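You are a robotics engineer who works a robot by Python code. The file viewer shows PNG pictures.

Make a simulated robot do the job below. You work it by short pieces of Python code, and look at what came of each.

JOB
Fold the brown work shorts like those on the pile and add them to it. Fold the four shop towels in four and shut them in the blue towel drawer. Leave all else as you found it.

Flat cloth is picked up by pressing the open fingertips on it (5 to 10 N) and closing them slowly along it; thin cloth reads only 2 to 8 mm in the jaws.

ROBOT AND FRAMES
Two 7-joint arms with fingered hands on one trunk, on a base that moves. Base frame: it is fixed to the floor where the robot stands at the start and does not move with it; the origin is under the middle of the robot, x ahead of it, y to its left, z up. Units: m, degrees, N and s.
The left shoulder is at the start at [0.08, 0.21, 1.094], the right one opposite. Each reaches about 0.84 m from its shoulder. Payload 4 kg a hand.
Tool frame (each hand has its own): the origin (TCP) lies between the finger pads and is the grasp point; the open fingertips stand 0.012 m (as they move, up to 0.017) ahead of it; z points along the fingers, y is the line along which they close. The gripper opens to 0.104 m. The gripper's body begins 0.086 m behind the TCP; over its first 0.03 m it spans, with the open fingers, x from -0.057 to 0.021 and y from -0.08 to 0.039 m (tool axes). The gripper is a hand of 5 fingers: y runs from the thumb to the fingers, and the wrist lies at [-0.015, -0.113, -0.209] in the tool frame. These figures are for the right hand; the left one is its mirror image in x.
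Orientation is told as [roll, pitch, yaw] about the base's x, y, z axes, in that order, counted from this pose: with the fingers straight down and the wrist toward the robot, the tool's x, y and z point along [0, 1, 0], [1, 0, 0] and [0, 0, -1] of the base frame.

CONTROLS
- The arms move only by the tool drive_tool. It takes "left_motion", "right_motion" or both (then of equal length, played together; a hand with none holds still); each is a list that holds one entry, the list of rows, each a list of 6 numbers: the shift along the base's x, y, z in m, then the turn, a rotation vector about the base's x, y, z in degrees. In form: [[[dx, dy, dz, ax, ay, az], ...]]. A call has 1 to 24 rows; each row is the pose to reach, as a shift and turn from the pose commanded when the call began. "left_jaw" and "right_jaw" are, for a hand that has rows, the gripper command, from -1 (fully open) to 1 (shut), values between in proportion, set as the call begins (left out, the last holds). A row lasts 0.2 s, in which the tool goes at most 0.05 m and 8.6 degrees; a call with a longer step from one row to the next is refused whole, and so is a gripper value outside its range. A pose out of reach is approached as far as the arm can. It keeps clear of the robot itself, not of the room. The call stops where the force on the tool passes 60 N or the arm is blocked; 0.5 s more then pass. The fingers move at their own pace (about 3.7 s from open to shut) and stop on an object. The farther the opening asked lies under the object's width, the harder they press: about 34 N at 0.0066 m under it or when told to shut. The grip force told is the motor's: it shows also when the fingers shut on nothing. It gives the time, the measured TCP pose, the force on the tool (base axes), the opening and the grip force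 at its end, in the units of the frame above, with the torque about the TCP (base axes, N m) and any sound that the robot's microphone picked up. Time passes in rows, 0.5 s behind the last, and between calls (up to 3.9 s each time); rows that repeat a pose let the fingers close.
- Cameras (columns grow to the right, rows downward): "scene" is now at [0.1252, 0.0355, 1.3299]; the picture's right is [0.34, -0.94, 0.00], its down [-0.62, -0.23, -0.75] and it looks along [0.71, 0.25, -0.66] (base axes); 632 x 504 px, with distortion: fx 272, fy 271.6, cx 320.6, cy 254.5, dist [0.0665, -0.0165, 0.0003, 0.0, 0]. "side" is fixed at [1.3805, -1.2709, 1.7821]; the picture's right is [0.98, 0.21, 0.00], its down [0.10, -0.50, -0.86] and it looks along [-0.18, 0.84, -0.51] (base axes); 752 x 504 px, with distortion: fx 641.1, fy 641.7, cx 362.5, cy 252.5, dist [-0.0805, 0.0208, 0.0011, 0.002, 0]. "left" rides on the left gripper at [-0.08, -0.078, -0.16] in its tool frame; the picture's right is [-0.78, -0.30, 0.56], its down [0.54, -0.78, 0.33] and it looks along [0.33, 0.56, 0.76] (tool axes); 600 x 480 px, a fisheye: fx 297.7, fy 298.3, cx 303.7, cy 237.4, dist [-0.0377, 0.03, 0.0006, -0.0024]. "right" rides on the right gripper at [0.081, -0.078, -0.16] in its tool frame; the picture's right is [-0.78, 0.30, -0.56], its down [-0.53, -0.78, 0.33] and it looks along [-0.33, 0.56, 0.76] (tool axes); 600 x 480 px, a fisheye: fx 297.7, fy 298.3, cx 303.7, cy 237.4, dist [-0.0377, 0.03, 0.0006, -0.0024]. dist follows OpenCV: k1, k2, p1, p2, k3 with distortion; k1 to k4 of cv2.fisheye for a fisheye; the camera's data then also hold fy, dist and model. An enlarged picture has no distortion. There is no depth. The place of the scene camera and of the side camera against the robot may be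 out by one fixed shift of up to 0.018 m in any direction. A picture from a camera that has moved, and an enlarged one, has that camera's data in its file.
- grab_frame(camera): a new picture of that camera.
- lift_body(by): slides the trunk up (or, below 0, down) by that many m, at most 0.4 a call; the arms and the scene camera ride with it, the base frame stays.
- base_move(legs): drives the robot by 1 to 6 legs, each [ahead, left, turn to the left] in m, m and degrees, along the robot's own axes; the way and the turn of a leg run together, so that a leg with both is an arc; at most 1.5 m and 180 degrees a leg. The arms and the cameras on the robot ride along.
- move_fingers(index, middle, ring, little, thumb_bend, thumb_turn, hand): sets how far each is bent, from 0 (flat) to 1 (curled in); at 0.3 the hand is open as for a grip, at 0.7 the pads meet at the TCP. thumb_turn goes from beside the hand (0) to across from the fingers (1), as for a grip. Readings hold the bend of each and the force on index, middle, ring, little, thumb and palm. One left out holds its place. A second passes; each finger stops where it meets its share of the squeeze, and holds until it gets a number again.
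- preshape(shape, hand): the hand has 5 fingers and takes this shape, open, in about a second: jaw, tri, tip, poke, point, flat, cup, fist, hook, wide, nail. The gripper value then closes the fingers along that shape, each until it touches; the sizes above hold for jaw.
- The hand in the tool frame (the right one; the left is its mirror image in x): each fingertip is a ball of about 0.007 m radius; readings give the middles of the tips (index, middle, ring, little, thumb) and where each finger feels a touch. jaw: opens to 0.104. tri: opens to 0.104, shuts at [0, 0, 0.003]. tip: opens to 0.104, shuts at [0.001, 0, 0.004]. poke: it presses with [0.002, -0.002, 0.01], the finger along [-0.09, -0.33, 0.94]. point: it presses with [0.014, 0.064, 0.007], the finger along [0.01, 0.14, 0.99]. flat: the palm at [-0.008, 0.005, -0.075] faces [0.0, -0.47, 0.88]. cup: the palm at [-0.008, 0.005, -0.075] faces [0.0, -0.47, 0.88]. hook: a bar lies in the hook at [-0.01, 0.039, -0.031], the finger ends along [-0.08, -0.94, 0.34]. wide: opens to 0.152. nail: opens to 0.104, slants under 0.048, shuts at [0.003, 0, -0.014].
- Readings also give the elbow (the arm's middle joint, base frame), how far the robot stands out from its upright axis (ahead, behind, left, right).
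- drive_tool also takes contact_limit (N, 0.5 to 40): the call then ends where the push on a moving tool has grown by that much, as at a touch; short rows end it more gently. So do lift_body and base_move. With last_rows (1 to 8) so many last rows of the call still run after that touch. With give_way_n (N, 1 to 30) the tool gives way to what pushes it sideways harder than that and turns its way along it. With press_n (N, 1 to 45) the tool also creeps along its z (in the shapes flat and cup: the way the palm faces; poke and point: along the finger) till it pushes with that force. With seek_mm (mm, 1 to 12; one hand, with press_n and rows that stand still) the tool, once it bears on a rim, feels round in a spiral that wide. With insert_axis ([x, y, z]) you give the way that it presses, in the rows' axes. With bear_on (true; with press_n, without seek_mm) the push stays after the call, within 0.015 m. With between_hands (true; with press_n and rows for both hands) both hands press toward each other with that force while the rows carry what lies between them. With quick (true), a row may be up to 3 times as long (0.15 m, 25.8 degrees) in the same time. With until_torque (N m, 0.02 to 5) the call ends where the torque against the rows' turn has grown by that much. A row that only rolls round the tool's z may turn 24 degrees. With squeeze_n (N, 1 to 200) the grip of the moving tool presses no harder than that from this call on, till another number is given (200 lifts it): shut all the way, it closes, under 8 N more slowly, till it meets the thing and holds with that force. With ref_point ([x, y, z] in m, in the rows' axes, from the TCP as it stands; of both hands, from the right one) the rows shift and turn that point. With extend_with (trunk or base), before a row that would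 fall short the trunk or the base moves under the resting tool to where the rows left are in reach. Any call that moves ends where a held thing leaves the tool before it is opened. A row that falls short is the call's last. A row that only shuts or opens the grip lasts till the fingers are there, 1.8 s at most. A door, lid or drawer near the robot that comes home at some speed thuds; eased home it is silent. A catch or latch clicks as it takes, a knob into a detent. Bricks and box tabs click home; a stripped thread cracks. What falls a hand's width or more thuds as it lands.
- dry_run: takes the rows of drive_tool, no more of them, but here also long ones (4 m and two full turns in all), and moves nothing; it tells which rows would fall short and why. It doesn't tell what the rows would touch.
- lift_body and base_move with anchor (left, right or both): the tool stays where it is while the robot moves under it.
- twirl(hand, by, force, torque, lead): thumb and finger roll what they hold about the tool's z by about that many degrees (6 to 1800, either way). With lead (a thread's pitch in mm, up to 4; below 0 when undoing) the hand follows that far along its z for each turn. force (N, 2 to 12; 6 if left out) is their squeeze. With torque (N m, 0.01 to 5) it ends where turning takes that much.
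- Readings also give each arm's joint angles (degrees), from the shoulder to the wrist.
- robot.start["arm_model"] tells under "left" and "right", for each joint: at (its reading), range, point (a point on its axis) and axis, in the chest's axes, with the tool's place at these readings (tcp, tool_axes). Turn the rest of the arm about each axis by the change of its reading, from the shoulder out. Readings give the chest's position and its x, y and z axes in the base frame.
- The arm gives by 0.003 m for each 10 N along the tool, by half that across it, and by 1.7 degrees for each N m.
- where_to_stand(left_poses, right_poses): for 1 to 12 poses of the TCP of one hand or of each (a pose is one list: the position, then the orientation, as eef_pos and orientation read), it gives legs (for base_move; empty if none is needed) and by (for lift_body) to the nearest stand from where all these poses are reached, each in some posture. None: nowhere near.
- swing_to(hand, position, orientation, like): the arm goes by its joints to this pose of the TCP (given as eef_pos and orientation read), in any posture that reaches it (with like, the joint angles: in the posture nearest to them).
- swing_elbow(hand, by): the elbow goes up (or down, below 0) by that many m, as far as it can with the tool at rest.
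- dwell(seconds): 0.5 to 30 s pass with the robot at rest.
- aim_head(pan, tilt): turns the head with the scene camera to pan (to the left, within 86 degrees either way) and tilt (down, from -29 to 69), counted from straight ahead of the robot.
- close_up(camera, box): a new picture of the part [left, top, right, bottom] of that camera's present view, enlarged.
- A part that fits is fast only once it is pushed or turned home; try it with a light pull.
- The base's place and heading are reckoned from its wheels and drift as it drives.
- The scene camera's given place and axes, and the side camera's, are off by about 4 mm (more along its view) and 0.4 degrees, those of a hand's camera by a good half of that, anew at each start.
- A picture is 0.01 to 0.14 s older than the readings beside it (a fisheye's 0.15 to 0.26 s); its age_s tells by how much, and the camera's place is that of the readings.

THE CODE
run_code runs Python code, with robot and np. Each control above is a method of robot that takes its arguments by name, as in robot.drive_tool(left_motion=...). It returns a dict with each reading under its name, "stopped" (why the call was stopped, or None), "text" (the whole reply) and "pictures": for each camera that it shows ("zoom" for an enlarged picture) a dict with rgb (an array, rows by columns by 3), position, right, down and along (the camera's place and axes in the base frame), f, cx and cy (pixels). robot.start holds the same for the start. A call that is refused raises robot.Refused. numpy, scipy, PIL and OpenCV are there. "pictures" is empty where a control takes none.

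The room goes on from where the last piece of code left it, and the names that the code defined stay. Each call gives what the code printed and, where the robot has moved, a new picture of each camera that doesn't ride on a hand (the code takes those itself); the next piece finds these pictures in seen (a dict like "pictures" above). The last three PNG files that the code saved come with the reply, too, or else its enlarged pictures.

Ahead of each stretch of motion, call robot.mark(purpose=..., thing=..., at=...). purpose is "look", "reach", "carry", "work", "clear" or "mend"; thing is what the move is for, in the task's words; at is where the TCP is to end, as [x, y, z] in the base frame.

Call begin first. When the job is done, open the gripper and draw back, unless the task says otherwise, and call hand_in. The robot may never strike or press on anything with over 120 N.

Request:
begin()

```text
The code runs in /workdir/runs/start0.
t: 0.0
left_eef_pos: [0.3338, 0.3836, 0.951]
left_orientation: [-0.1, 0.1, 0.1]
left_contact_force: [0.0, 0.0, 0.0]
left_torque: [0.0, 0.0, 0.0]
left_gripper_width: 0.1037
left_gripper_force: 0.0
left_shape: jaw
left_bend: [0.3, 0.3, 0.3, 0.3, 0.3, 0.97]
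left_finger forces: [0.0, 0.0, 0.0, 0.0, 0.0, 0.0]
left_fingertips: [[-0.0056, 0.0581, 0.0023], [0.0112, 0.0589, 0.0044], [0.0283, 0.0603, 0.0002], [0.0435, 0.0562, -0.0193], [-0.0006, -0.0586, 0.0022]]
left_joint angles: [-85.6, -57.6, 134.8, 124.8, 73.0, -106.1, 7.7]
left_elbow: [0.047, 0.454, 0.921]
right_eef_pos: [0.5281, -0.0124, 0.92]
right_orientation: [-0.1, 0.1, 0.1]
right_contact_force: [0.0, 0.0, 0.0]
right_torque: [0.0, 0.0, 0.0]
right_gripper_width: 0.1037
right_gripper_force: 0.2
right_shape: jaw
right_bend: [0.3, 0.3, 0.3, 0.3, 0.3, 0.97]
right_finger forces: [0.0, 0.1, 0.1, 0.1, 0.0, 0.0]
right_fingertips: [[0.0055, 0.0581, 0.003], [-0.0111, 0.0591, 0.0041], [-0.0281, 0.0588, 0.0004], [-0.0439, 0.0571, -0.0189], [0.0002, -0.0595, 0.001]]
right_joint angles: [-52.5, 54.4, 33.6, 93.8, -40.2, -98.6, 0.2]
right_elbow: [0.214, -0.017, 0.905]
trunk travel left (down, up): [-0.469, 0.371]
robot x, y, heading: [0.0025, -0.0017, 0.1]
stands out: [0.6, 0.27, 0.52, 0.3]
chest position: [0.002, 0.0018, 1.0936]
chest axes: [[1.0, 0.0, -0.0018], [0.0, 1.0, -0.0016], [0.0018, 0.0016, 1.0]]
head pan, tilt: [19.8, 41.3]
at 0 s; pictures: scene, side
```

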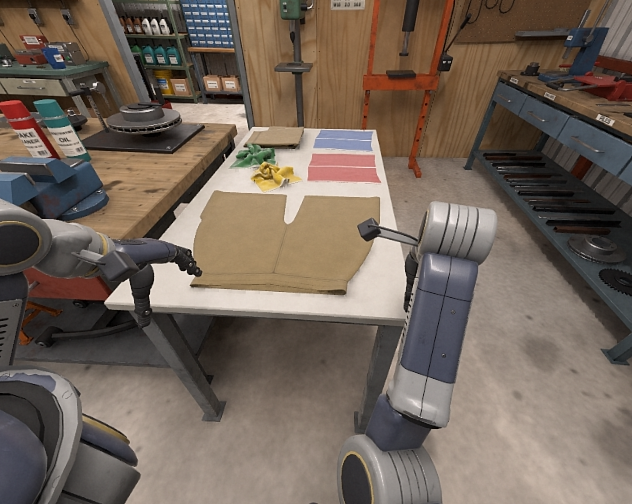

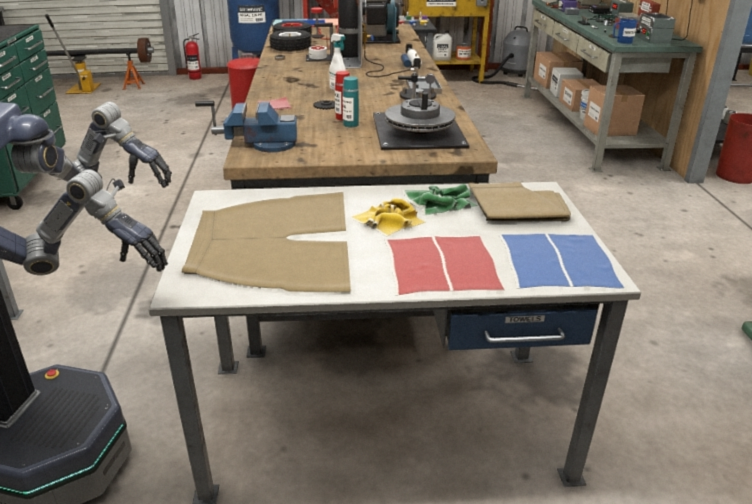

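```python
import numpy as np, cv2, json
from PIL import Image
print(robot.start.keys())
for k,v in robot.start['pictures'].items():
    print(k,{a:b for a,b in v.items() if a!='rgb'})
def save(p,name):
    Image.fromarray(p['rgb']).save(name)
r=robot.close_up(camera='side',box=[340,160,660,370]); 
print(r['text'])
save(r['pictures']['zoom'],'z1.png')
r=robot.close_up(camera='side',box=[450,165,600,240]); save(r['pictures']['zoom'],'z2.png')
r=robot.close_up(camera='side',box=[150,165,400,330]); save(r['pictures']['zoom'],'z3.png')
print({a:b for a,b in r['pictures']['zoom'].items() if a!='rgb'}, r['pictures']['zoom']['rgb'].shape)
print(json.dumps(robot.start['arm_model']))
```

```text
dict_keys(['stopped', 'text', 't', 'left_eef_pos', 'left_orientation', 'left_contact_force', 'left_torque', 'left_gripper_width', 'left_gripper_force', 'left_shape', 'left_bend', 'left_finger forces', 'left_fingertips', 'left_joint angles', 'left_elbow', 'right_eef_pos', 'right_orientation', 'right_contact_force', 'right_torque', 'right_gripper_width', 'right_gripper_force', 'right_shape', 'right_bend', 'right_finger forces', 'right_fingertips', 'right_joint angles', 'right_elbow', 'trunk travel left (down, up)', 'robot x, y, heading', 'stands out', 'chest position', 'chest axes', 'head pan, tilt', 'pictures', 'arm_model'])
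scene {'position': array([0.1252, 0.0355, 1.3299]), 'right': array([ 3.389e-01, -9.408e-01,  9.000e-04]), 'down': array([-0.6227, -0.2251, -0.7494]), 'along': array([ 0.7053,  0.2534, -0.6621]), 'f': 272.0, 'cx': 320.6, 'cy': 254.5, 'fy': 271.6, 'dist': array([ 0.0665, -0.0165,  0.0003,  0.    ,  0.    ]), 'model': 'radial', 'age_s': 0.022}
right {'position': array([0.4502, 0.0682, 1.0795]), 'right': array([ 0.2977, -0.7757,  0.5565]), 'down': array([-0.7767, -0.5358, -0.3312]), 'along': array([ 0.5551, -0.3335, -0.762 ]), 'f': 297.7, 'cx': 303.7, 'cy': 237.4, 'fy': 298.3, 'dist': array([-0.0377,  0.03  ,  0.0006, -0.0024]), 'model': 'fisheye', 'age_s': 0.214}
left {'position': array([0.2559, 0.3033, 1.1113]), 'right': array([-0.296 , -0.7766, -0.5562]), 'down': array([-0.7778,  0.534 , -0.3316]), 'along': array([ 0.5545,  0.3344, -0.762 ]), 'f': 297.7, 'cx': 303.7, 'cy': 237.4, 'fy': 298.3, 'dist': array([-0.0377,  0.03  ,  0.0006, -0.0024]), 'model': 'fisheye', 'age_s': 0.247}
side {'position': array([ 1.3805, -1.2709,  1.7821]), 'right': array([0.9786, 0.2056, 0.    ]), 'down': array([ 0.1046, -0.498 , -0.8609]), 'along': array([-0.177 ,  0.8425, -0.5088]), 'f': 641.1, 'cx': 362.5, 'cy': 252.5, 'fy': 641.7, 'dist': array([-0.0805,  0.0208,  0.0011,  0.002 ,  0.    ]), 'model': 'radial', 'age_s': 0.052}
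2.31 times; it has an f, cx and cy of its own
{'position': array([ 1.3805, -1.2709,  1.7821]), 'right': array([0.9786, 0.2056, 0.    ]), 'down': array([ 0.1046, -0.498 , -0.8609]), 'along': array([-0.177 ,  0.8425, -0.5088]), 'f': 1907.1, 'cx': 640.1, 'cy': 267.1, 'age_s': 0.052} (503, 752, 3)
{"left": {"at": [-85.65, -57.61, 134.85, 124.82, 72.98, -106.11, 7.67], "range": [[-107.0, 107.0], [-66.0, 124.0], [-147.0, 147.0], [2.0, 147.0], [-164.0, 164.0], [-115.0, 115.0], [-172.0, 172.0]], "point": [[0.0778, 0.2081, 0.0706], [0.078, 0.2082, 0.0006], [0.0723, 0.2841, -0.0475], [0.0455, 0.4525, -0.1717], [0.0956, 0.4214, -0.0934], [0.2164, 0.3951, 0.0689], [0.2586, 0.3952, 0.0131]], "axis": [[-0.0018, -0.0016, 1.0], [-0.9971, -0.0759, -0.002], [0.0631, -0.8428, 0.5345], [0.7331, -0.3242, -0.5978], [-0.5919, 0.1287, -0.7957], [-0.1056, -0.991, -0.0817], [-0.6034, -0.0015, 0.7974]], "slides": [false, false, false, false, false, false, false], "tcp": [0.3303, 0.3805, -0.1401], "tool_axes": [[-0.0009, 1.0, 0.0012], [1.0, 0.0009, 0.002], [0.002, 0.0012, -1.0]]}, "right": {"at": [-52.51, 54.37, 33.64, 93.82, -40.23, -98.56, 0.21], "range": [[-107.0, 107.0], [-66.0, 124.0], [-147.0, 147.0], [2.0, 147.0], [-164.0, 164.0], [-115.0, 115.0], [-172.0, 172.0]], "point": [[0.0779, -0.2119, 0.0699], [0.078, -0.2118, -0.0001], [0.1226, -0.1537, -0.0524], [0.212, -0.019, -0.1878], [0.2683, -0.0316, -0.1085], [0.4108, -0.0309, 0.0375], [0.453, -0.0307, -0.0184]], "axis": [[0.0018, 0.0016, -1.0], [0.7935, -0.6086, 0.0005], [0.4958, 0.6459, -0.5805], [0.4651, -0.762, -0.4506], [0.6988, 0.0035, 0.7153], [0.004, -1.0, 0.0009], [0.6034, 0.0017, -0.7975]], "slides": [false, false, false, false, false, false, false], "tcp": [0.5247, -0.0155, -0.1715], "tool_axes": [[-0.0011, 1.0, 0.0013], [1.0, 0.0011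, 0.0019], [0.0019, 0.0013, -1.0]]}}
at 0 s; pictures: z1.png, z2.png, z3.png
```

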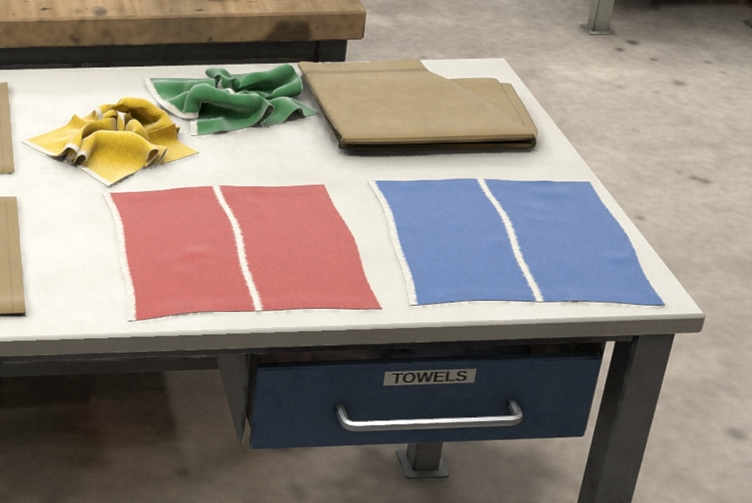

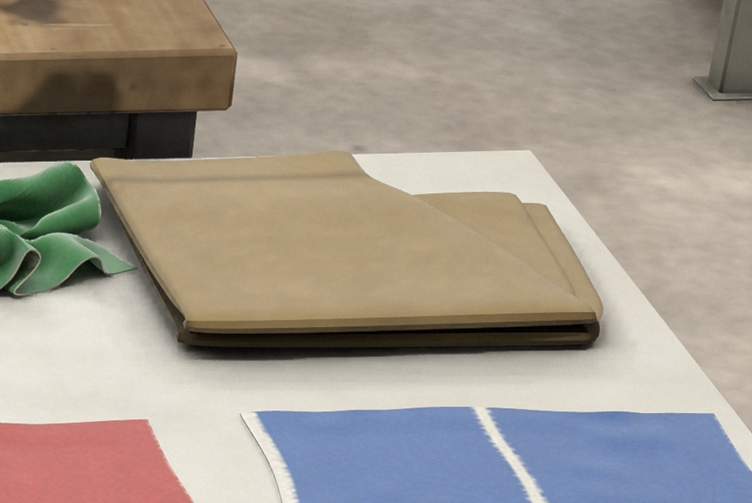

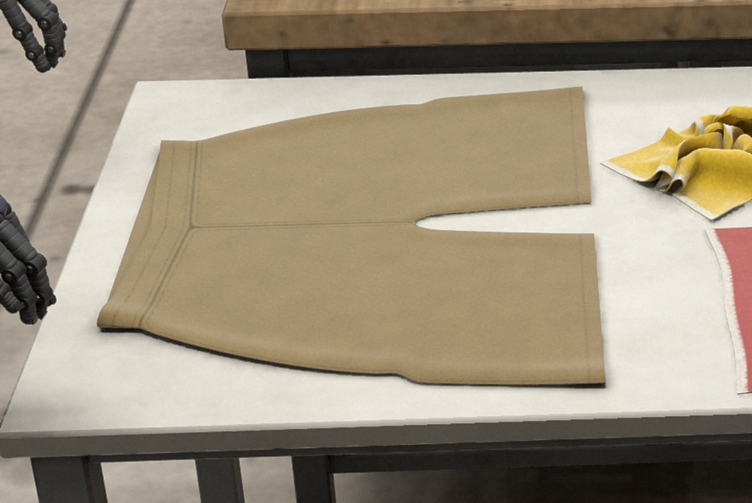

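```python
S0=robot.start['pictures']
r=robot.close_up(camera='scene',box=[225,110,325,170]); save(r['pictures']['zoom'],'z1.png'); Z1=r['pictures']['zoom']
r=robot.close_up(camera='scene',box=[170,110,430,330]); save(r['pictures']['zoom'],'z2.png'); Z2=r['pictures']['zoom']
r=robot.close_up(camera='side',box=[460,170,585,235]); save(r['pictures']['zoom'],'z3.png'); Z3=r['pictures']['zoom']
```

```text
at 0 s; pictures: z1.png, z2.png, z3.png
```

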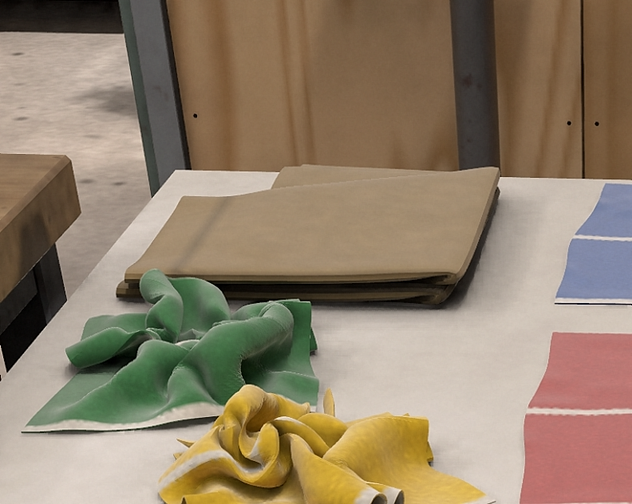

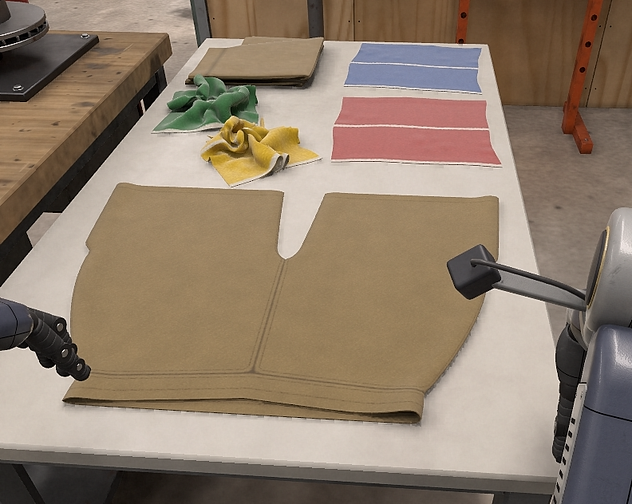

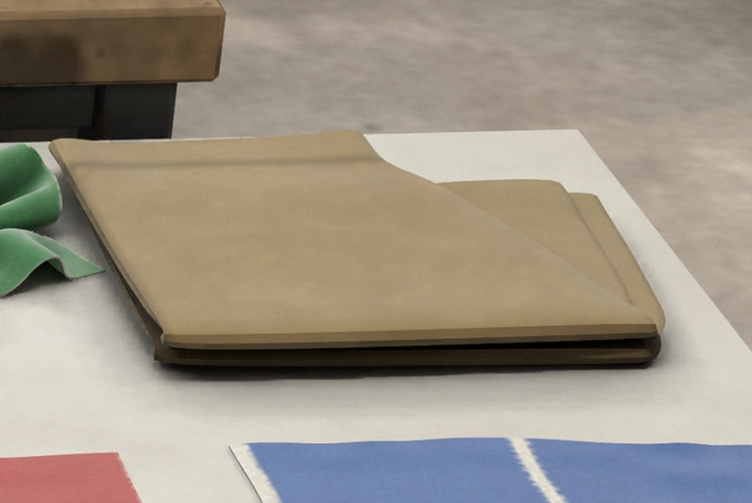

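```python
def Kof(p):
    return np.array([[p['f'],0,p['cx']],[0,p.get('fy',p['f']),p['cy']],[0,0,1.]])
def Rof(p):
    R=np.array([p['right'],p['down'],p['along']],float)
    u,s,vt=np.linalg.svd(R); return u@vt
def ray(p,uv):
    uv=np.array(uv,float).reshape(-1,1,2)
    m=p.get('model')
    if m=='fisheye': n=cv2.fisheye.undistortPoints(uv,Kof(p),np.array(p['dist'],float))
    elif m=='radial': n=cv2.undistortPointsIter(uv,Kof(p),np.array(p['dist'],float),None,None,(3,100,1e-9))
    else: n=cv2.undistortPoints(uv,Kof(p),None)
    n=n.reshape(-1,2)
    d=np.c_[n,np.ones(len(n))]@Rof(p)
    return d/np.linalg.norm(d,axis=1,keepdims=True)
def onz(p,uv,z):
    d=ray(p,uv); o=np.array(p['position'])
    r=o+d*((z-o[2])/d[:,2])[:,None]
    return r[0] if np.ndim(uv)==1 else r
def proj(p,P):
    P=np.array(P,float).reshape(-1,3)
    c=(P-np.array(p['position']))@Rof(p).T
    m=p.get('model')
    zz=np.maximum(c[:,2],1e-3)
    x=c[:,0]/zz;y=c[:,1]/zz
    if m=='fisheye':
        r=np.hypot(c[:,0],c[:,1]);th=np.arctan2(r,c[:,2]);k=p['dist']
        td=th*(1+k[0]*th**2+k[1]*th**4+k[2]*th**6+k[3]*th**8)
        x=c[:,0]/np.maximum(r,1e-9)*td;y=c[:,1]/np.maximum(r,1e-9)*td
    elif m=='radial':
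        k1,k2,p1,p2,k3=p['dist'];r2=x*x+y*y
        g=1+k1*r2+k2*r2**2+k3*r2**3
        x,y=x*g+2*p1*x*y+p2*(r2+2*x*x),y*g+p1*(r2+2*y*y)+2*p2*x*y
        bad=r2>3.2; x[bad]=1e3
    out=np.c_[p['f']*x+p['cx'],p.get('fy',p['f'])*y+p['cy']]
    if m!='fisheye': out[c[:,2]<1e-2]=-1e4
    return out
def tri(*obs):
    A=np.zeros((3,3));b=np.zeros(3);L=[]
    for p,uv in obs:
        d=ray(p,uv)[0];o=np.array(p['position']);M=np.eye(3)-np.outer(d,d);A+=M;b+=M@o;L.append((M,o))
    x=np.linalg.solve(A,b)
    return x,[float(np.linalg.norm(M@(x-o))) for M,o in L]
np.set_printoptions(precision=4,suppress=True,linewidth=160)
sc,sd=S0['scene'],S0['side']
for a,b in [((105,303),(149,309)),((376,130),(640,292)),((250,127),(557,182)),((191,286),(203,211)),((346,293),(182,270)),((380,197),(350,292)),((215,191),(343,192)),((380,182),(503,289)),((308,181),(399,294))]:
    print(a,b,tri((sc,a),(sd,b)))
print(tri((sc,(105,303)),(sd,(194,191))))
```

```text
(105, 303) (149, 309) (array([0.3166, 0.4418, 0.6932]), [0.2233980602919475, 0.22339806029194753])
(376, 130) (640, 292) (array([1.8317, 0.3032, 0.8038]), [0.002994282195261582, 0.0029942821952615595])
(250, 127) (557, 182) (array([1.6455, 1.036 , 0.7945]), [0.005020966004369048, 0.005020966004369176])
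(191, 286) (203, 211) (array([0.4567, 0.5027, 0.8073]), [0.00034190199157589423, 0.00034190199157582116])
(346, 293) (182, 270) (array([0.5603, 0.1259, 0.8159]), [0.001022034578597252, 0.0010220345785973105])
(380, 197) (350, 292) (array([1.0533, 0.1315, 0.8117]), [0.004339142514830654, 0.00433914251483088])
(215, 191) (343, 192) (array([0.8873, 0.741 , 0.8098]), [0.0014892503598810552, 0.0014892503598810658])
(380, 182) (503, 289) (array([1.4373, 0.2162, 0.7461]), [0.06271969747919702, 0.06271969747919655])
(308, 181) (399, 294) (array([1.1638, 0.4308, 0.704 ]), [0.0760410484707816, 0.07604104847078128])
(array([0.3506, 0.659 , 0.8008]), [0.0009396318002547471, 0.0009396318002544939])
at 0 s; pictures: none, as the robot has not moved
```

```python
from PIL import ImageDraw
ZT=0.80
def topdown(p,xr,yr,z=None,res=0.002,grid=0.1,T=None):
    """image: x to the right, y up. T: (origin, angle) of a frame in base"""
    z=ZT if z is None else z
    xs=np.arange(xr[0],xr[1],res);ys=np.arange(yr[1],yr[0],-res)
    X,Y=np.meshgrid(xs,ys)
    P=np.c_[X.ravel(),Y.ravel(),np.full(X.size,z)]
    if T is not None:
        o,a=T;c,s=np.cos(a),np.sin(a)
        P=np.c_[o[0]+c*P[:,0]-s*P[:,1],o[1]+s*P[:,0]+c*P[:,1],P[:,2]]
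    uv=proj(p,P).astype(np.float32)
    im=cv2.remap(p['rgb'],uv[:,0].reshape(X.shape),uv[:,1].reshape(X.shape),cv2.INTER_CUBIC)
    im=Image.fromarray(im)
    if grid:
        d=ImageDraw.Draw(im,'RGBA')
        for x in np.arange(np.ceil(xr[0]/grid)*grid,xr[1],grid):
            u=(x-xr[0])/res;d.line([(u,0),(u,im.size[1])],fill=(0,255,255,70));d.text((u+2,2),'%.2f'%x,fill=(255,0,255,255))
        for y in np.arange(np.ceil(yr[0]/grid)*grid,yr[1],grid):
            v=(yr[1]-y)/res;d.line([(0,v),(im.size[0],v)],fill=(0,255,255,70));d.text((2,v+2),'%.2f'%y,fill=(255,0,255,255))
    return im
topdown(sd,(0.2,2.0),(-0.1,1.2),res=0.0016).save('t1.png')
topdown(sc,(0.2,2.0),(-0.1,1.2),res=0.0016).save('t2.png')
for uv in [(149,309),(640,292),(557,182),(194,191)]: print(onz(sd,uv,0.8))
```

```text
[ 0.546  -0.0477  0.8   ]
[1.8317 0.3038 0.8   ]
[1.6425 1.0105 0.8   ]
[0.3503 0.6585 0.8   ]
at 0 s; pictures: t1.png, t2.png
```

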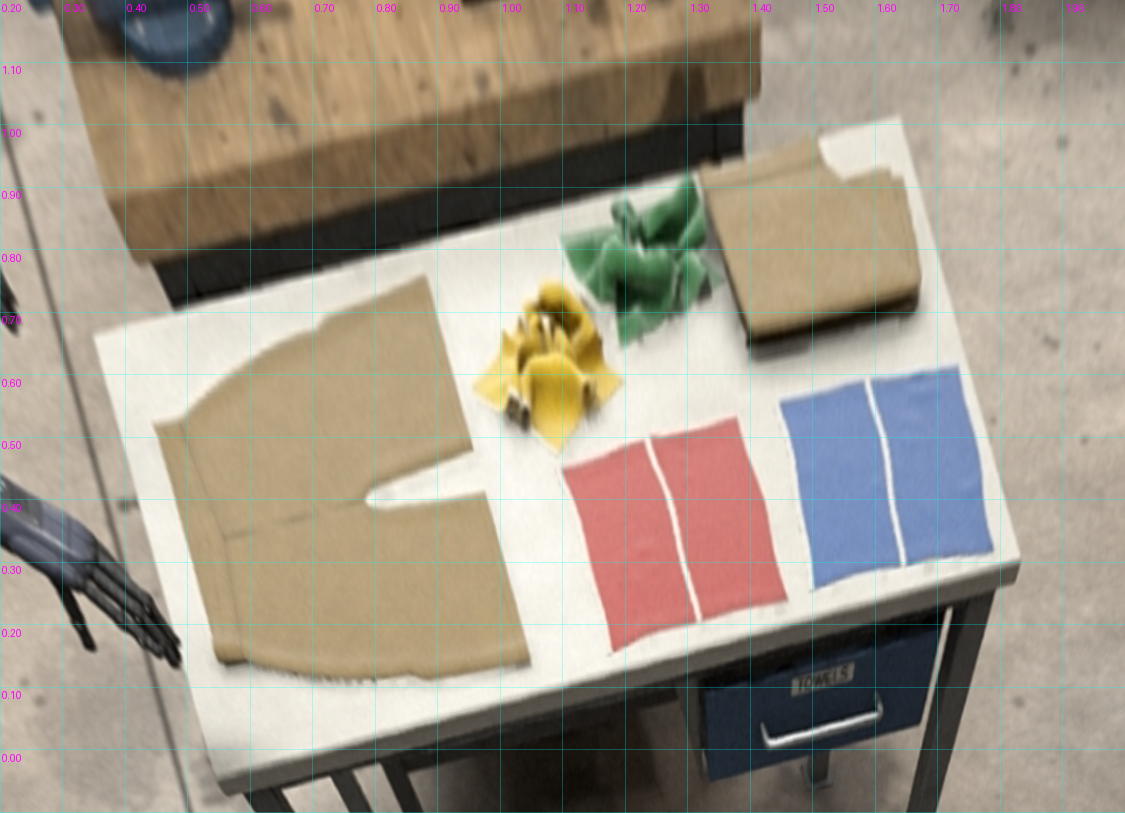

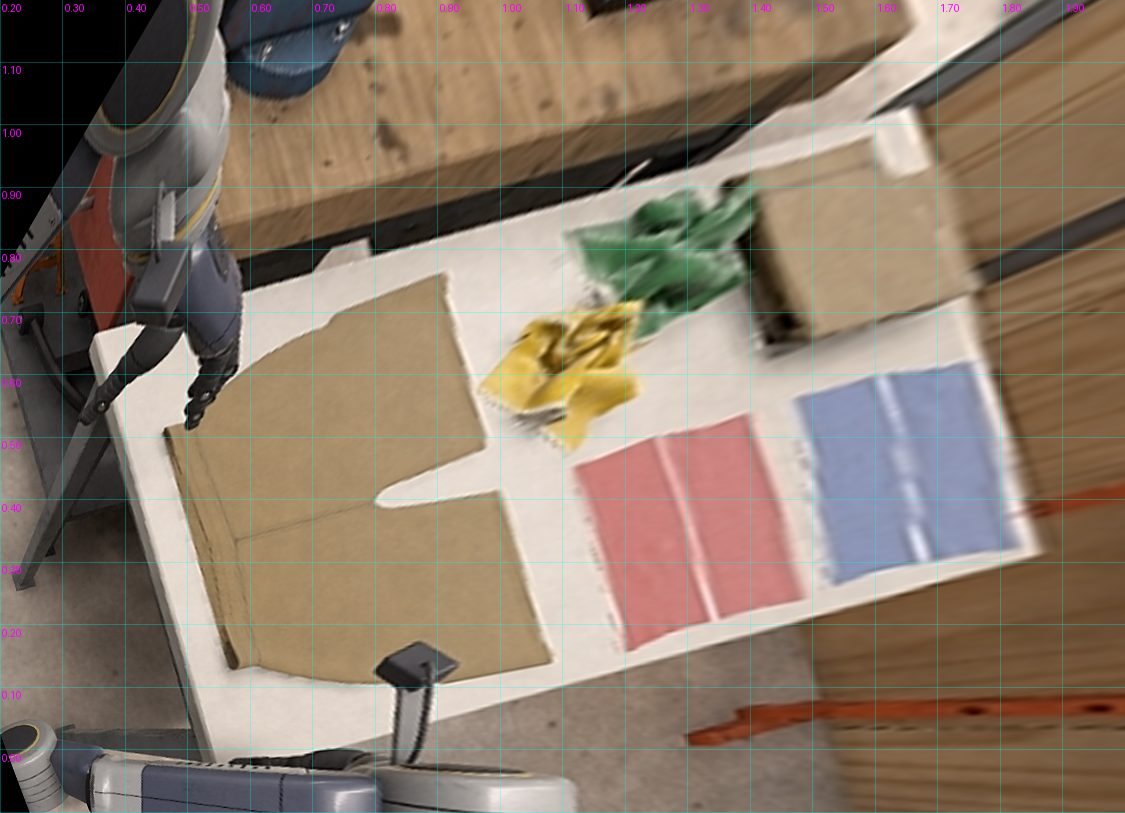

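```python
TO=np.array([0.546,-0.048]);TA=np.radians(15.27)
def T2B(p):
    p=np.array(p,float);c,s=np.cos(TA),np.sin(TA);q=p.copy()
    q[...,0]=TO[0]+c*p[...,0]-s*p[...,1];q[...,1]=TO[1]+s*p[...,0]+c*p[...,1];return q
def B2T(p):
    p=np.array(p,float);c,s=np.cos(TA),np.sin(TA);q=p.copy();x=p[...,0]-TO[0];y=p[...,1]-TO[1]
    q[...,0]=c*x+s*y;q[...,1]=-s*x+c*y;return q
a=topdown(sc,(-1.2,2.4),(-1.8,1.0),z=0,res=0.006,grid=0.5,T=(TO,TA));b=topdown(sd,(-1.2,2.4),(-1.8,1.0),z=0,res=0.006,grid=0.5,T=(TO,TA))
im=Image.new('RGB',(a.size[0]*2,a.size[1]));im.paste(a,(0,0));im.paste(b,(a.size[0],0));im.save('t1.png')
r=robot.close_up(camera='side',box=[0,80,300,504]); save(r['pictures']['zoom'],'z1.png')
r=robot.close_up(camera='side',box=[170,170,380,310]); ZS=r['pictures']['zoom']
topdown(ZS,(-0.05,0.65),(-0.05,0.78),z=0.808,res=0.001,grid=0.05,T=(TO,TA)).save('t2.png')
print(B2T([0.0025,-0.0017]))
for uv in [(205,499),(571,481),(227,368),(256,353)]: print(B2T(onz(sd,uv,0)))
print([m for m in dir(robot) if not m.startswith('_')])
```

```text
[-0.5121  0.1878]
[ 0.039   0.0263 -0.    ]
[1.2862 0.0262 0.    ]
[0.0355 0.6917 0.    ]
[0.1502 0.7842 0.    ]
['Refused', 'start']
at 0 s; pictures: t1.png, z1.png, t2.png
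```

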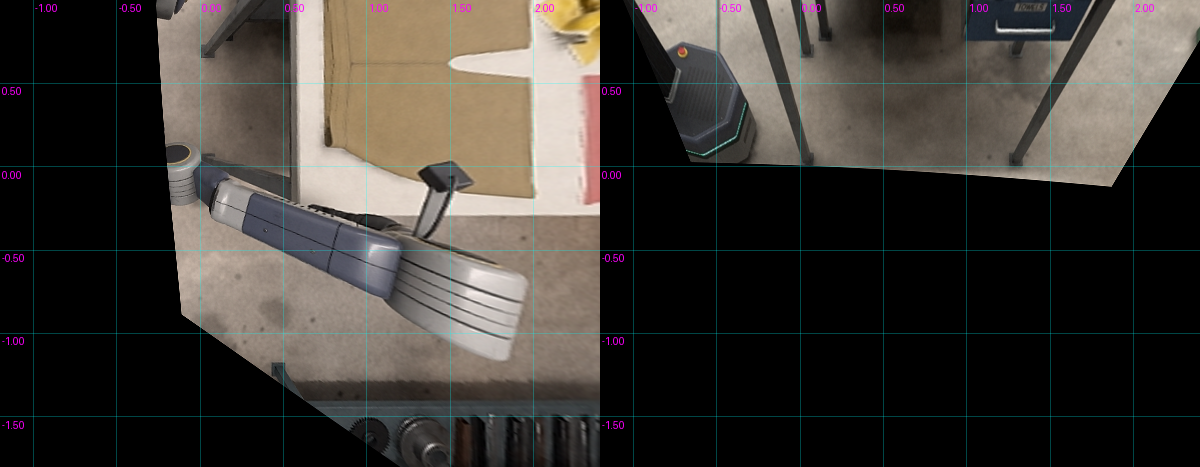

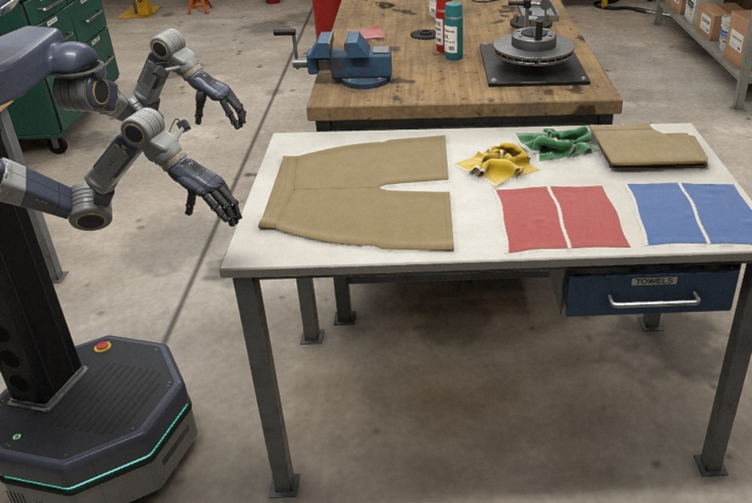

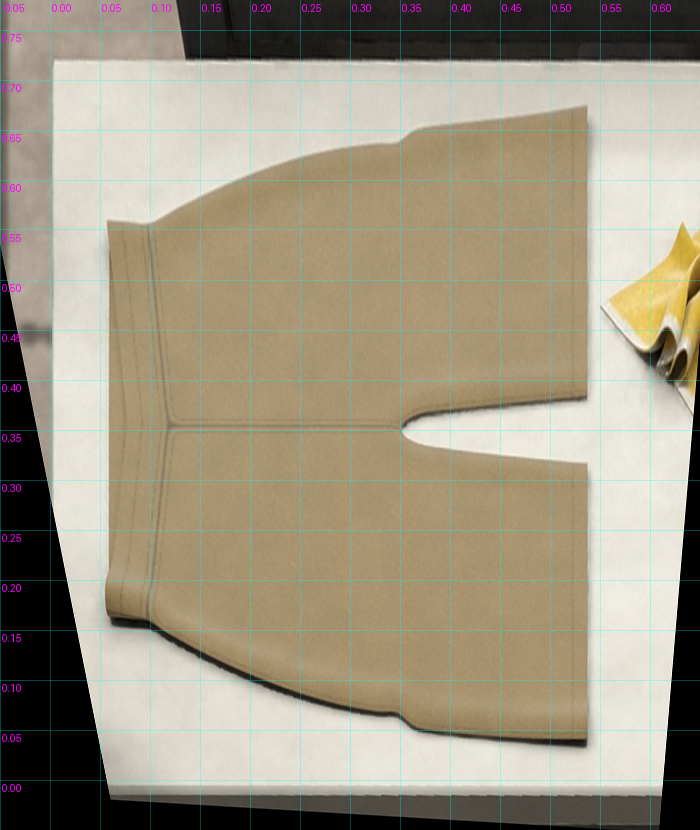

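```python
from scipy.spatial.transform import Rotation as Rot
from scipy.optimize import least_squares
r=robot.close_up(camera='side',box=[0,80,300,504]); Z=r['pictures']['zoom']
for z in (0.25,0.3,0.35):
    print(z,[onz(Z,uv,z)[:2] for uv in [(47,409),(87,371),(165,345),(187,395),(140,447),(60,470)]])
print('floor',[onz(Z,uv,0.03)[:2] for uv in [(196,440),(150,497)]])
AM=robot.start['arm_model']
def fk(hand,q,full=False):
    m=AM[hand];R=np.eye(3);t=np.zeros(3);pts=[]
    for i in range(7):
        a=np.array(m['axis'][i]);p=np.array(m['point'][i]);pts.append(R@p+t)
        Ri=Rot.from_rotvec(a/np.linalg.norm(a)*np.radians(q[i]-m['at'][i])).as_matrix()
        t=R@(p-Ri@p)+t;R=R@Ri
    P=R@np.array(m['tcp'])+t;A=R@np.array(m['tool_axes']).T
    return (P,A,pts) if full else (P,A)
R0=np.array([[0,1,0],[1,0,0],[0,0,-1.]]).T
def ori2R(o): return Rot.from_euler('xyz',o,degrees=True).as_matrix()@R0
def R2ori(R): return Rot.from_matrix(R@R0.T).as_euler('xyz',degrees=True)
def ik(hand,P,A,q0):
    rg=np.array(AM[hand]['range'])
    def f(q):
        p,a=fk(hand,q)
        return np.r_[(p-P)*100,Rot.from_matrix(a@A.T).as_rotvec()*30,(q-q0)*0.001]
    s=least_squares(f,np.clip(q0,rg[:,0]+2.1,rg[:,1]-2.1),bounds=(rg[:,0]+2,rg[:,1]-2))
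    p,a,pts=fk(hand,s.x,True)
    return s.x,np.linalg.norm(p-P),np.degrees(np.linalg.norm(Rot.from_matrix(a@A.T).as_rotvec())),pts[3]
r=robot.close_up(camera='side',box=[460,170,585,235]); ZP=r['pictures']['zoom']
topdown(ZP,(0.9,1.4),(0.35,0.8),z=0.84,res=0.0008,grid=0.05,T=(TO,TA)).save('t1.png')
topdown(Z1,(0.9,1.4),(0.35,0.8),z=0.84,res=0.0008,grid=0.05,T=(TO,TA)).save('t2.png')
for a,b in [((52,142),(126,271)),((165,337),(452,275)),((655,327),(498,168)),((358,132),(183,197)),((160,362),(440,303))]:
    x,e=tri((ZP,a),(Z1,b));print(B2T(x),e)
```

```text
0.25 [array([-0.0686, -0.0701]), array([-0.056 ,  0.0862]), array([0.1069, 0.2373]), array([0.2851, 0.0586]), array([ 0.2626, -0.137 ]), array([ 0.1063, -0.2453])]
0.3 [array([-0.0213, -0.1093]), array([-0.0091,  0.0419]), array([0.1485, 0.1881]), array([0.3208, 0.0152]), array([ 0.2991, -0.174 ]), array([ 0.1479, -0.2787])]
0.35 [array([ 0.026 , -0.1485]), array([ 0.0377, -0.0024]), array([0.19  , 0.1389]), array([ 0.3566, -0.0282]), array([ 0.3355, -0.211 ]), array([ 0.1895, -0.3122])]
floor [array([0.253 , 0.0849]), array([ 0.232 , -0.1274])]
[0.9896 0.6799 0.8289] [0.0037933826804948056, 0.003793382680494547]
[0.9989 0.4198 0.8302] [0.0036632917271939526, 0.003663291727193896]
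[1.2707 0.4174 0.8294] [0.0037847115714972103, 0.0037847115714974623]
[1.1787 0.6846 0.8272] [0.0027009921491936715, 0.0027009921491932746]
[1.0008 0.4314 0.8078] [0.0029230150665652175, 0.0029230150665652144]
at 0 s; pictures: t1.png, t2.png
```

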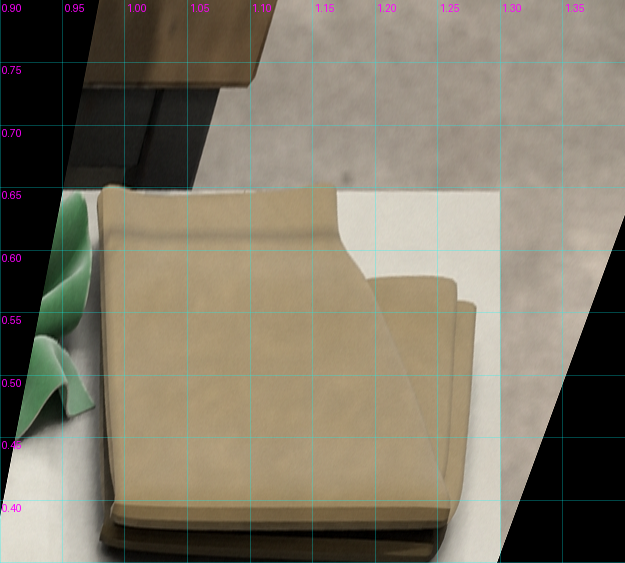

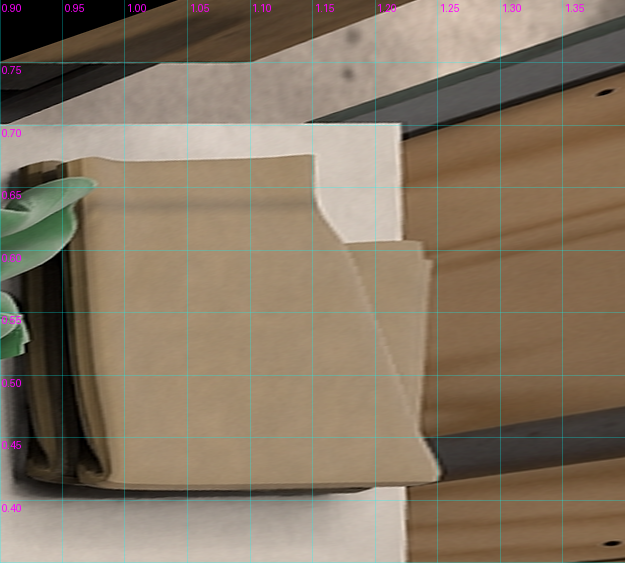

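```python
ST=dict(robot.start)
def upd(r):
    global ST
    ST.update({k:v for k,v in r.items() if k not in('pictures',)}); return r
def base_T():
    x,y,h=ST['robot x, y, heading'];p=B2T([x,y]);return np.array([p[0],p[1],h-np.degrees(TA)])
def leg(p0,p1):
    th=np.radians(p1[2]-p0[2]);h=np.radians(p0[2]);d=np.array(p1[:2])-np.array(p0[:2])
    d=np.array([[np.cos(h),np.sin(h)],[-np.sin(h),np.cos(h)]])@d
    V=np.eye(2) if abs(th)<1e-6 else np.array([[np.sin(th),-(1-np.cos(th))],[1-np.cos(th),np.sin(th)]])/th
    a=np.linalg.solve(V,d);return [float(a[0]),float(a[1]),float(np.degrees(th))]
def drive(*pts,**k):
    p=base_T();L=[]
    for q in pts: L.append(leg(p,q));p=q
    r=upd(robot.base_move(legs=L,**k));print('base',np.round(L,3).tolist(),base_T(),r['stopped']);return r
robot.mark(purpose='reach',thing='brown work shorts',at=T2B([0.5,0.3,1.03]).tolist())
r=upd(robot.lift_body(by=0.12));print(r['stopped'])
r=drive((0.35,-0.44,90),(0.34,-0.22,90))
r=upd(robot.aim_head(pan=0,tilt=50))
print(r['text'])
```

```text
None
base [[0.35, -1.181, 105.17], [0.22, 0.01, 0.0]] [ 0.3365 -0.2178 90.43  ] None
t: 11.5
left_eef_pos: [0.4663, 0.0443, 1.0707]
left_orientation: [-0.2, 0.2, 106.0]
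left_contact_force: [-0.7, 0.6, 0.2]
left_torque: [-0.05, -0.09, 0.01]
left_gripper_width: 0.1037
left_gripper_force: 0.0
left_shape: jaw
left_bend: [0.3, 0.3, 0.3, 0.3, 0.3, 0.97]
left_finger forces: [0.0, 0.0, 0.1, 0.1, 0.0, 0.0]
left_fingertips: [[-0.0056, 0.0581, 0.0023], [0.0112, 0.0589, 0.0044], [0.0283, 0.0603, 0.0002], [0.0435, 0.0562, -0.0193], [-0.0006, -0.0586, 0.0022]]
left_joint angles: [-85.6, -57.5, 134.8, 124.8, 73.0, -106.1, 7.6]
left_elbow: [0.478, -0.251, 1.041]
right_eef_pos: [0.7937, 0.3398, 1.0399]
right_orientation: [-0.2, 0.2, 106.0]
right_contact_force: [-1.5, -2.0, 0.9]
right_torque: [0.19, -0.31, -0.14]
right_gripper_width: 0.1037
right_gripper_force: 0.0
right_shape: jaw
right_bend: [0.3, 0.3, 0.3, 0.3, 0.3, 0.97]
right_finger forces: [0.1, 0.0, 0.0, 0.0, 0.0, 0.0]
right_fingertips: [[0.0055, 0.0581, 0.003], [-0.0111, 0.0591, 0.0041], [-0.0281, 0.0588, 0.0004], [-0.0439, 0.0571, -0.0189], [0.0002, -0.0595, 0.001]]
right_joint angles: [-52.6, 54.4, 33.7, 93.8, -40.3, -98.5, 0.2]
right_elbow: [0.885, 0.039, 1.026]
trunk travel left (down, up): [-0.589, 0.251]
robot x, y, heading: [0.928, -0.1695, 105.7]
stands out: [0.6, 0.27, 0.52, 0.3]
chest position: [0.9244, -0.1698, 1.2137]
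chest axes: [[-0.2746, 0.9616, -0.0018], [-0.9616, -0.2746, -0.0016], [-0.0021, 0.0013, 1.0]]
head pan, tilt: [0.0, 50.0]
at 11 s; pictures: scene, side
```

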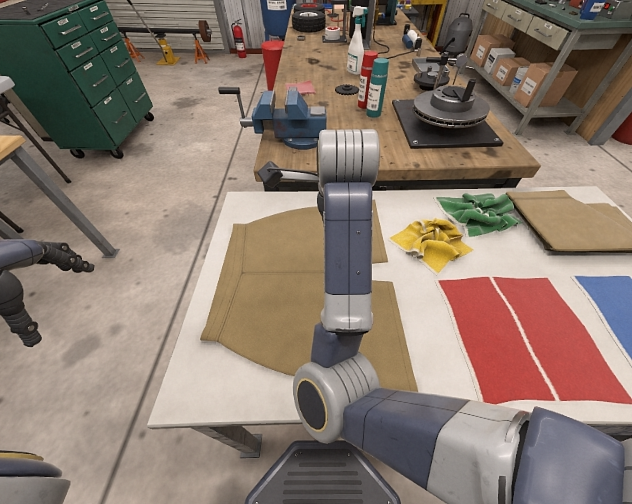

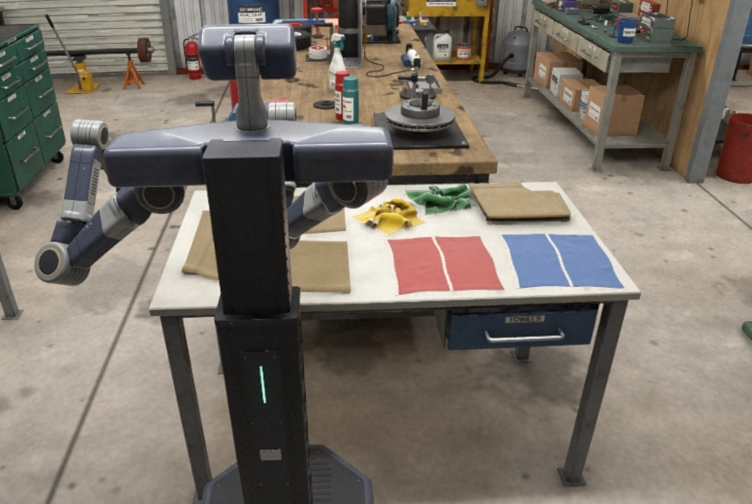

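```python
def grab(c):
    r=robot.grab_frame(camera=c);upd(r);return r['pictures'][c]
def zoom(c,box):
    return robot.close_up(camera=c,box=[int(b) for b in box])['pictures']['zoom']
def side_by(ims,name):
    ims=[Image.fromarray(i['rgb']) if isinstance(i,dict) else i for i in ims]
    im=Image.new('RGB',(sum(i.size[0] for i in ims),max(i.size[1] for i in ims)));x=0
    for i in ims: im.paste(i,(x,0));x+=i.size[0]
    im.save(name)
pl,pr,ps=grab('left'),grab('right'),grab('scene')
side_by([pl,pr],'h.png')
side_by([topdown(p,(-0.1,1.0),(-0.1,0.85),res=0.0016,T=(TO,TA)) for p in (ps,pr)],'t1.png')
side_by([topdown(p,(-0.1,1.0),(-0.1,0.85),res=0.0016,T=(TO,TA)) for p in (pl,sd)],'t2.png')
print(ps['position'],B2T(ps['position']))
```

```text
[ 0.8913 -0.0547  1.4359] [ 0.3313 -0.0974  1.4359]
at 11 s; pictures: h.png, t1.png, t2.png
```

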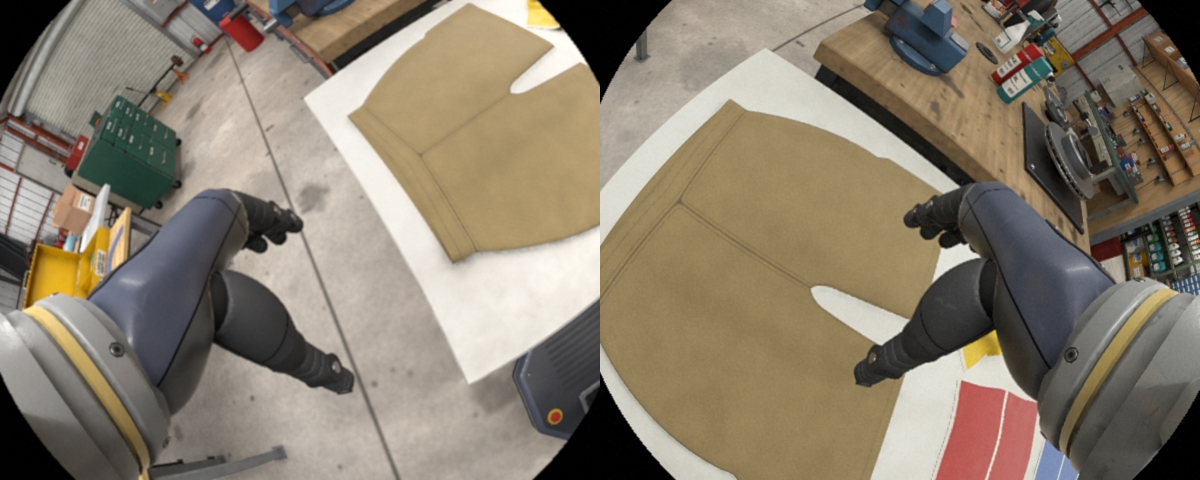

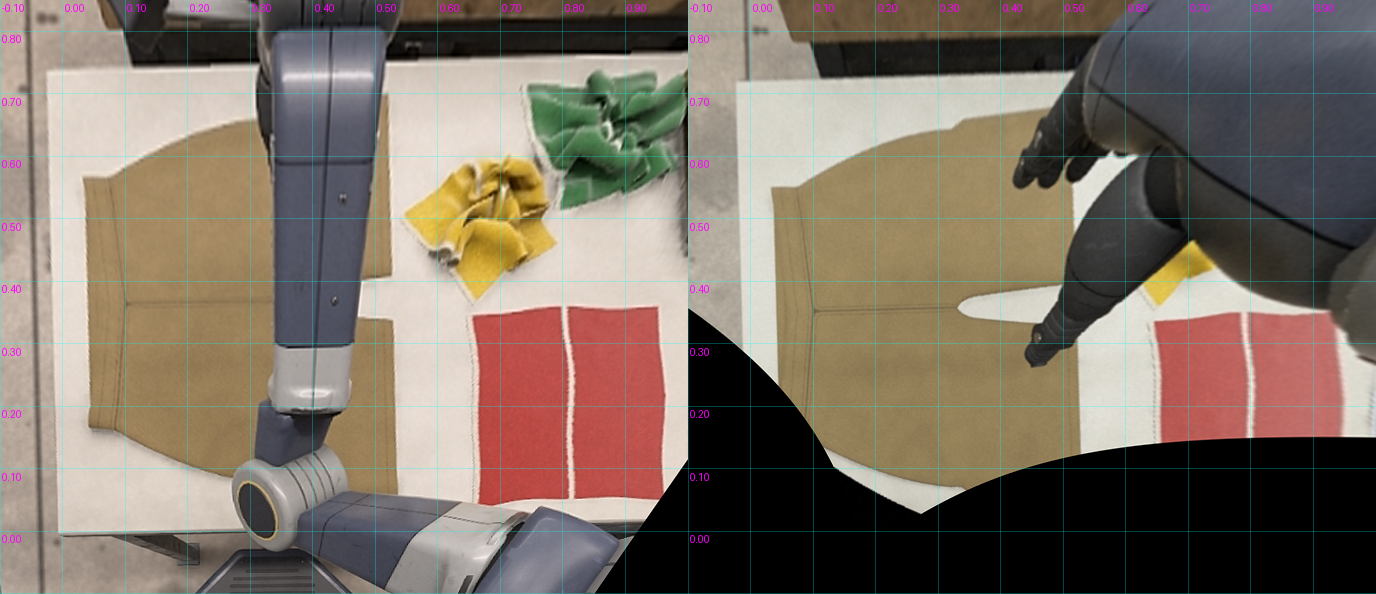

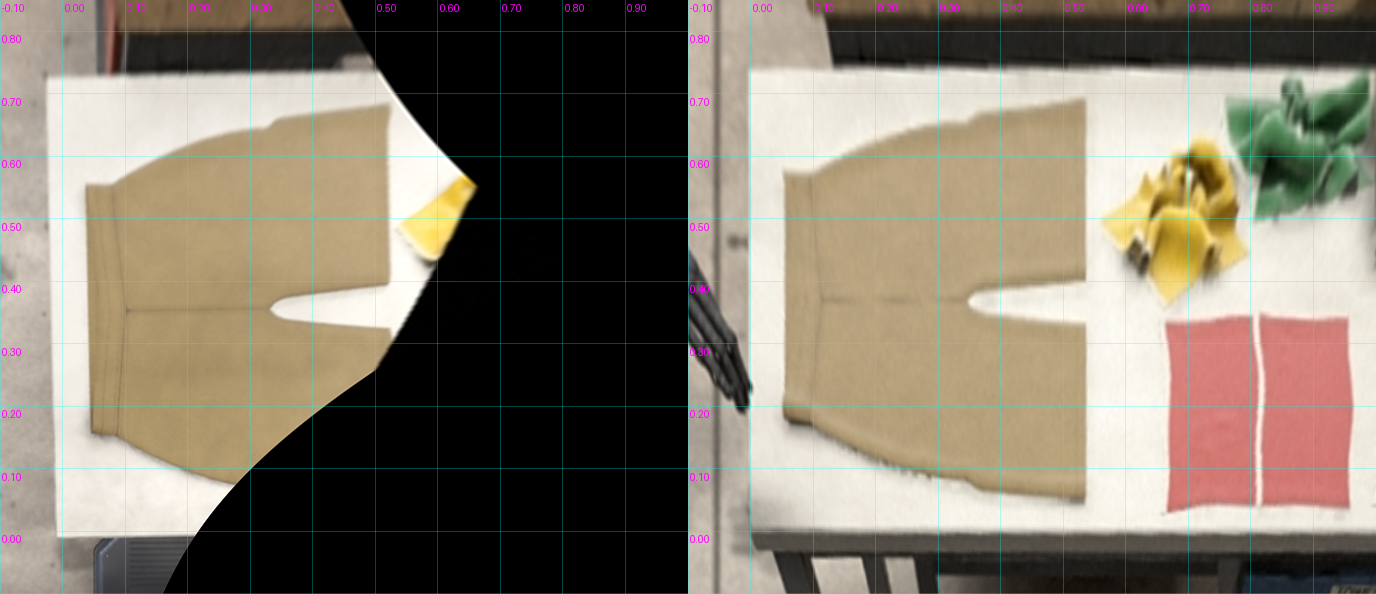

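```python
from scipy.ndimage import map_coordinates,gaussian_filter1d
TL,TD=1.333,0.733
def edge_pts(p,rng=0.03,z=None,edges='NFLR'):
    z=ZT if z is None else z
    g=p['rgb'].astype(float).min(2);H,W=g.shape;out=[]
    s=np.arange(-rng,rng,0.0005)
    E={'N':[((u,0),(0,-1)) for u in np.arange(0.03,TL-0.02,0.02)],'F':[((u,TD),(0,1)) for u in np.arange(0.03,TL-0.02,0.02)],
       'L':[((0,v),(-1,0)) for v in np.arange(0.03,TD-0.02,0.02)],'R':[((TL,v),(1,0)) for v in np.arange(0.03,TD-0.02,0.02)]}
    for k in edges:
        for c,n in E[k]:
            P=T2B(np.c_[c[0]+s*n[0],c[1]+s*n[1],np.full(len(s),z)]);uv=proj(p,P)
            if uv.min()<2 or uv[:,0].max()>W-3 or uv[:,1].max()>H-3: continue
            val=map_coordinates(g,[uv[:,1],uv[:,0]],order=3,prefilter=False)
            d=gaussian_filter1d(val,2,order=1);i=np.argmin(d)
            if i<10 or i>len(s)-11: continue
            if val[i-10]<165 or val[i-10]-val[i+10]<18: continue
            out.append((k,uv[i]))
    return out
def edge_res(p,E,to,ta,z,tl=None,td=None):
    tl=tl or TL;td=td or TD
    P=onz(p,np.array([e[1] for e in E]),z);c,s=np.cos(ta),np.sin(ta);x=P[:,0]-to[0];y=P[:,1]-to[1]
    u=c*x+s*y;v=-s*x+c*y
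    return np.array([{'N':v[i],'F':v[i]-td,'L':u[i],'R':u[i]-tl}[e[0]] for i,e in enumerate(E)])
El,Er,Es=edge_pts(pl,0.04),edge_pts(pr,0.04),edge_pts(ps,0.04)
for E in (El,Er,Es): print({k:sum(e[0]==k for e in E) for k in 'NFLR'})
def shifted(p,d,rv=(0,0,0)):
    q=dict(p);q['position']=np.array(p['position'])+d
    R=Rot.from_rotvec(np.array(rv)@Rof(p)).as_matrix()
    for k in('right','down','along'): q[k]=R@p[k]
    return q
# point features (table frame guesses refined by eye in the top-down views)
def f(x):
    to,ta,z,td=x[:2],x[2],x[3],x[4]
    q=shifted(ps,x[5:8],x[8:11])
    return np.r_[edge_res(pl,El,to,ta,z,None,td),edge_res(pr,Er,to,ta,z,None,td),edge_res(q,Es,to,ta,z,None,td),x[5:8]*0.15,x[8:11]*0.2]
s=least_squares(f,np.r_[TO,TA,0.8,TD,np.zeros(6)],loss='cauchy',f_scale=0.0015,x_scale=0.01)
print(s.x,np.degrees(s.x[2]),np.median(np.abs(s.fun)))
ims=[]
for p,E in ((pl,El),(pr,Er),(ps,Es)):
    im=Image.fromarray(p['rgb']);d=ImageDraw.Draw(im)
    for k,uv in E: d.ellipse([uv[0]-1,uv[1]-1,uv[0]+1,uv[1]+1],fill=(255,0,0))
    ims.append(im)
side_by(ims,'t1.png')
for a,b in [((304,98),(164,48)),((422,155),(80,202)),((510,91),(211,290)),((347,116),(129,99))]:
    print(tri((pl,a),(pr,b)))
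```

```text
{'N': 8, 'F': 22, 'L': 35, 'R': 0}
{'N': 0, 'F': 25, 'L': 20, 'R': 0}
{'N': 21, 'F': 32, 'L': 27, 'R': 2}
[ 0.539  -0.0606  0.2899  0.7961  0.7382 -0.0003 -0.0017 -0.0076 -0.0034 -0.0039  0.0022] 16.61039920644773 0.0007019899626597749
(array([0.3368, 0.634 , 0.8042]), [0.001436857037343491, 0.0014368570373435908])
(array([0.5541, 0.3192, 0.7989]), [0.0013034260141577575, 0.0013034260141577727])
(array([0.7717, 0.3822, 0.8044]), [0.0009163112298727919, 0.0009163112298729657])
(array([0.4377, 0.4866, 0.8068]), [0.0005918859061588285, 0.000591885906159055])
at 11 s; pictures: t1.png
```

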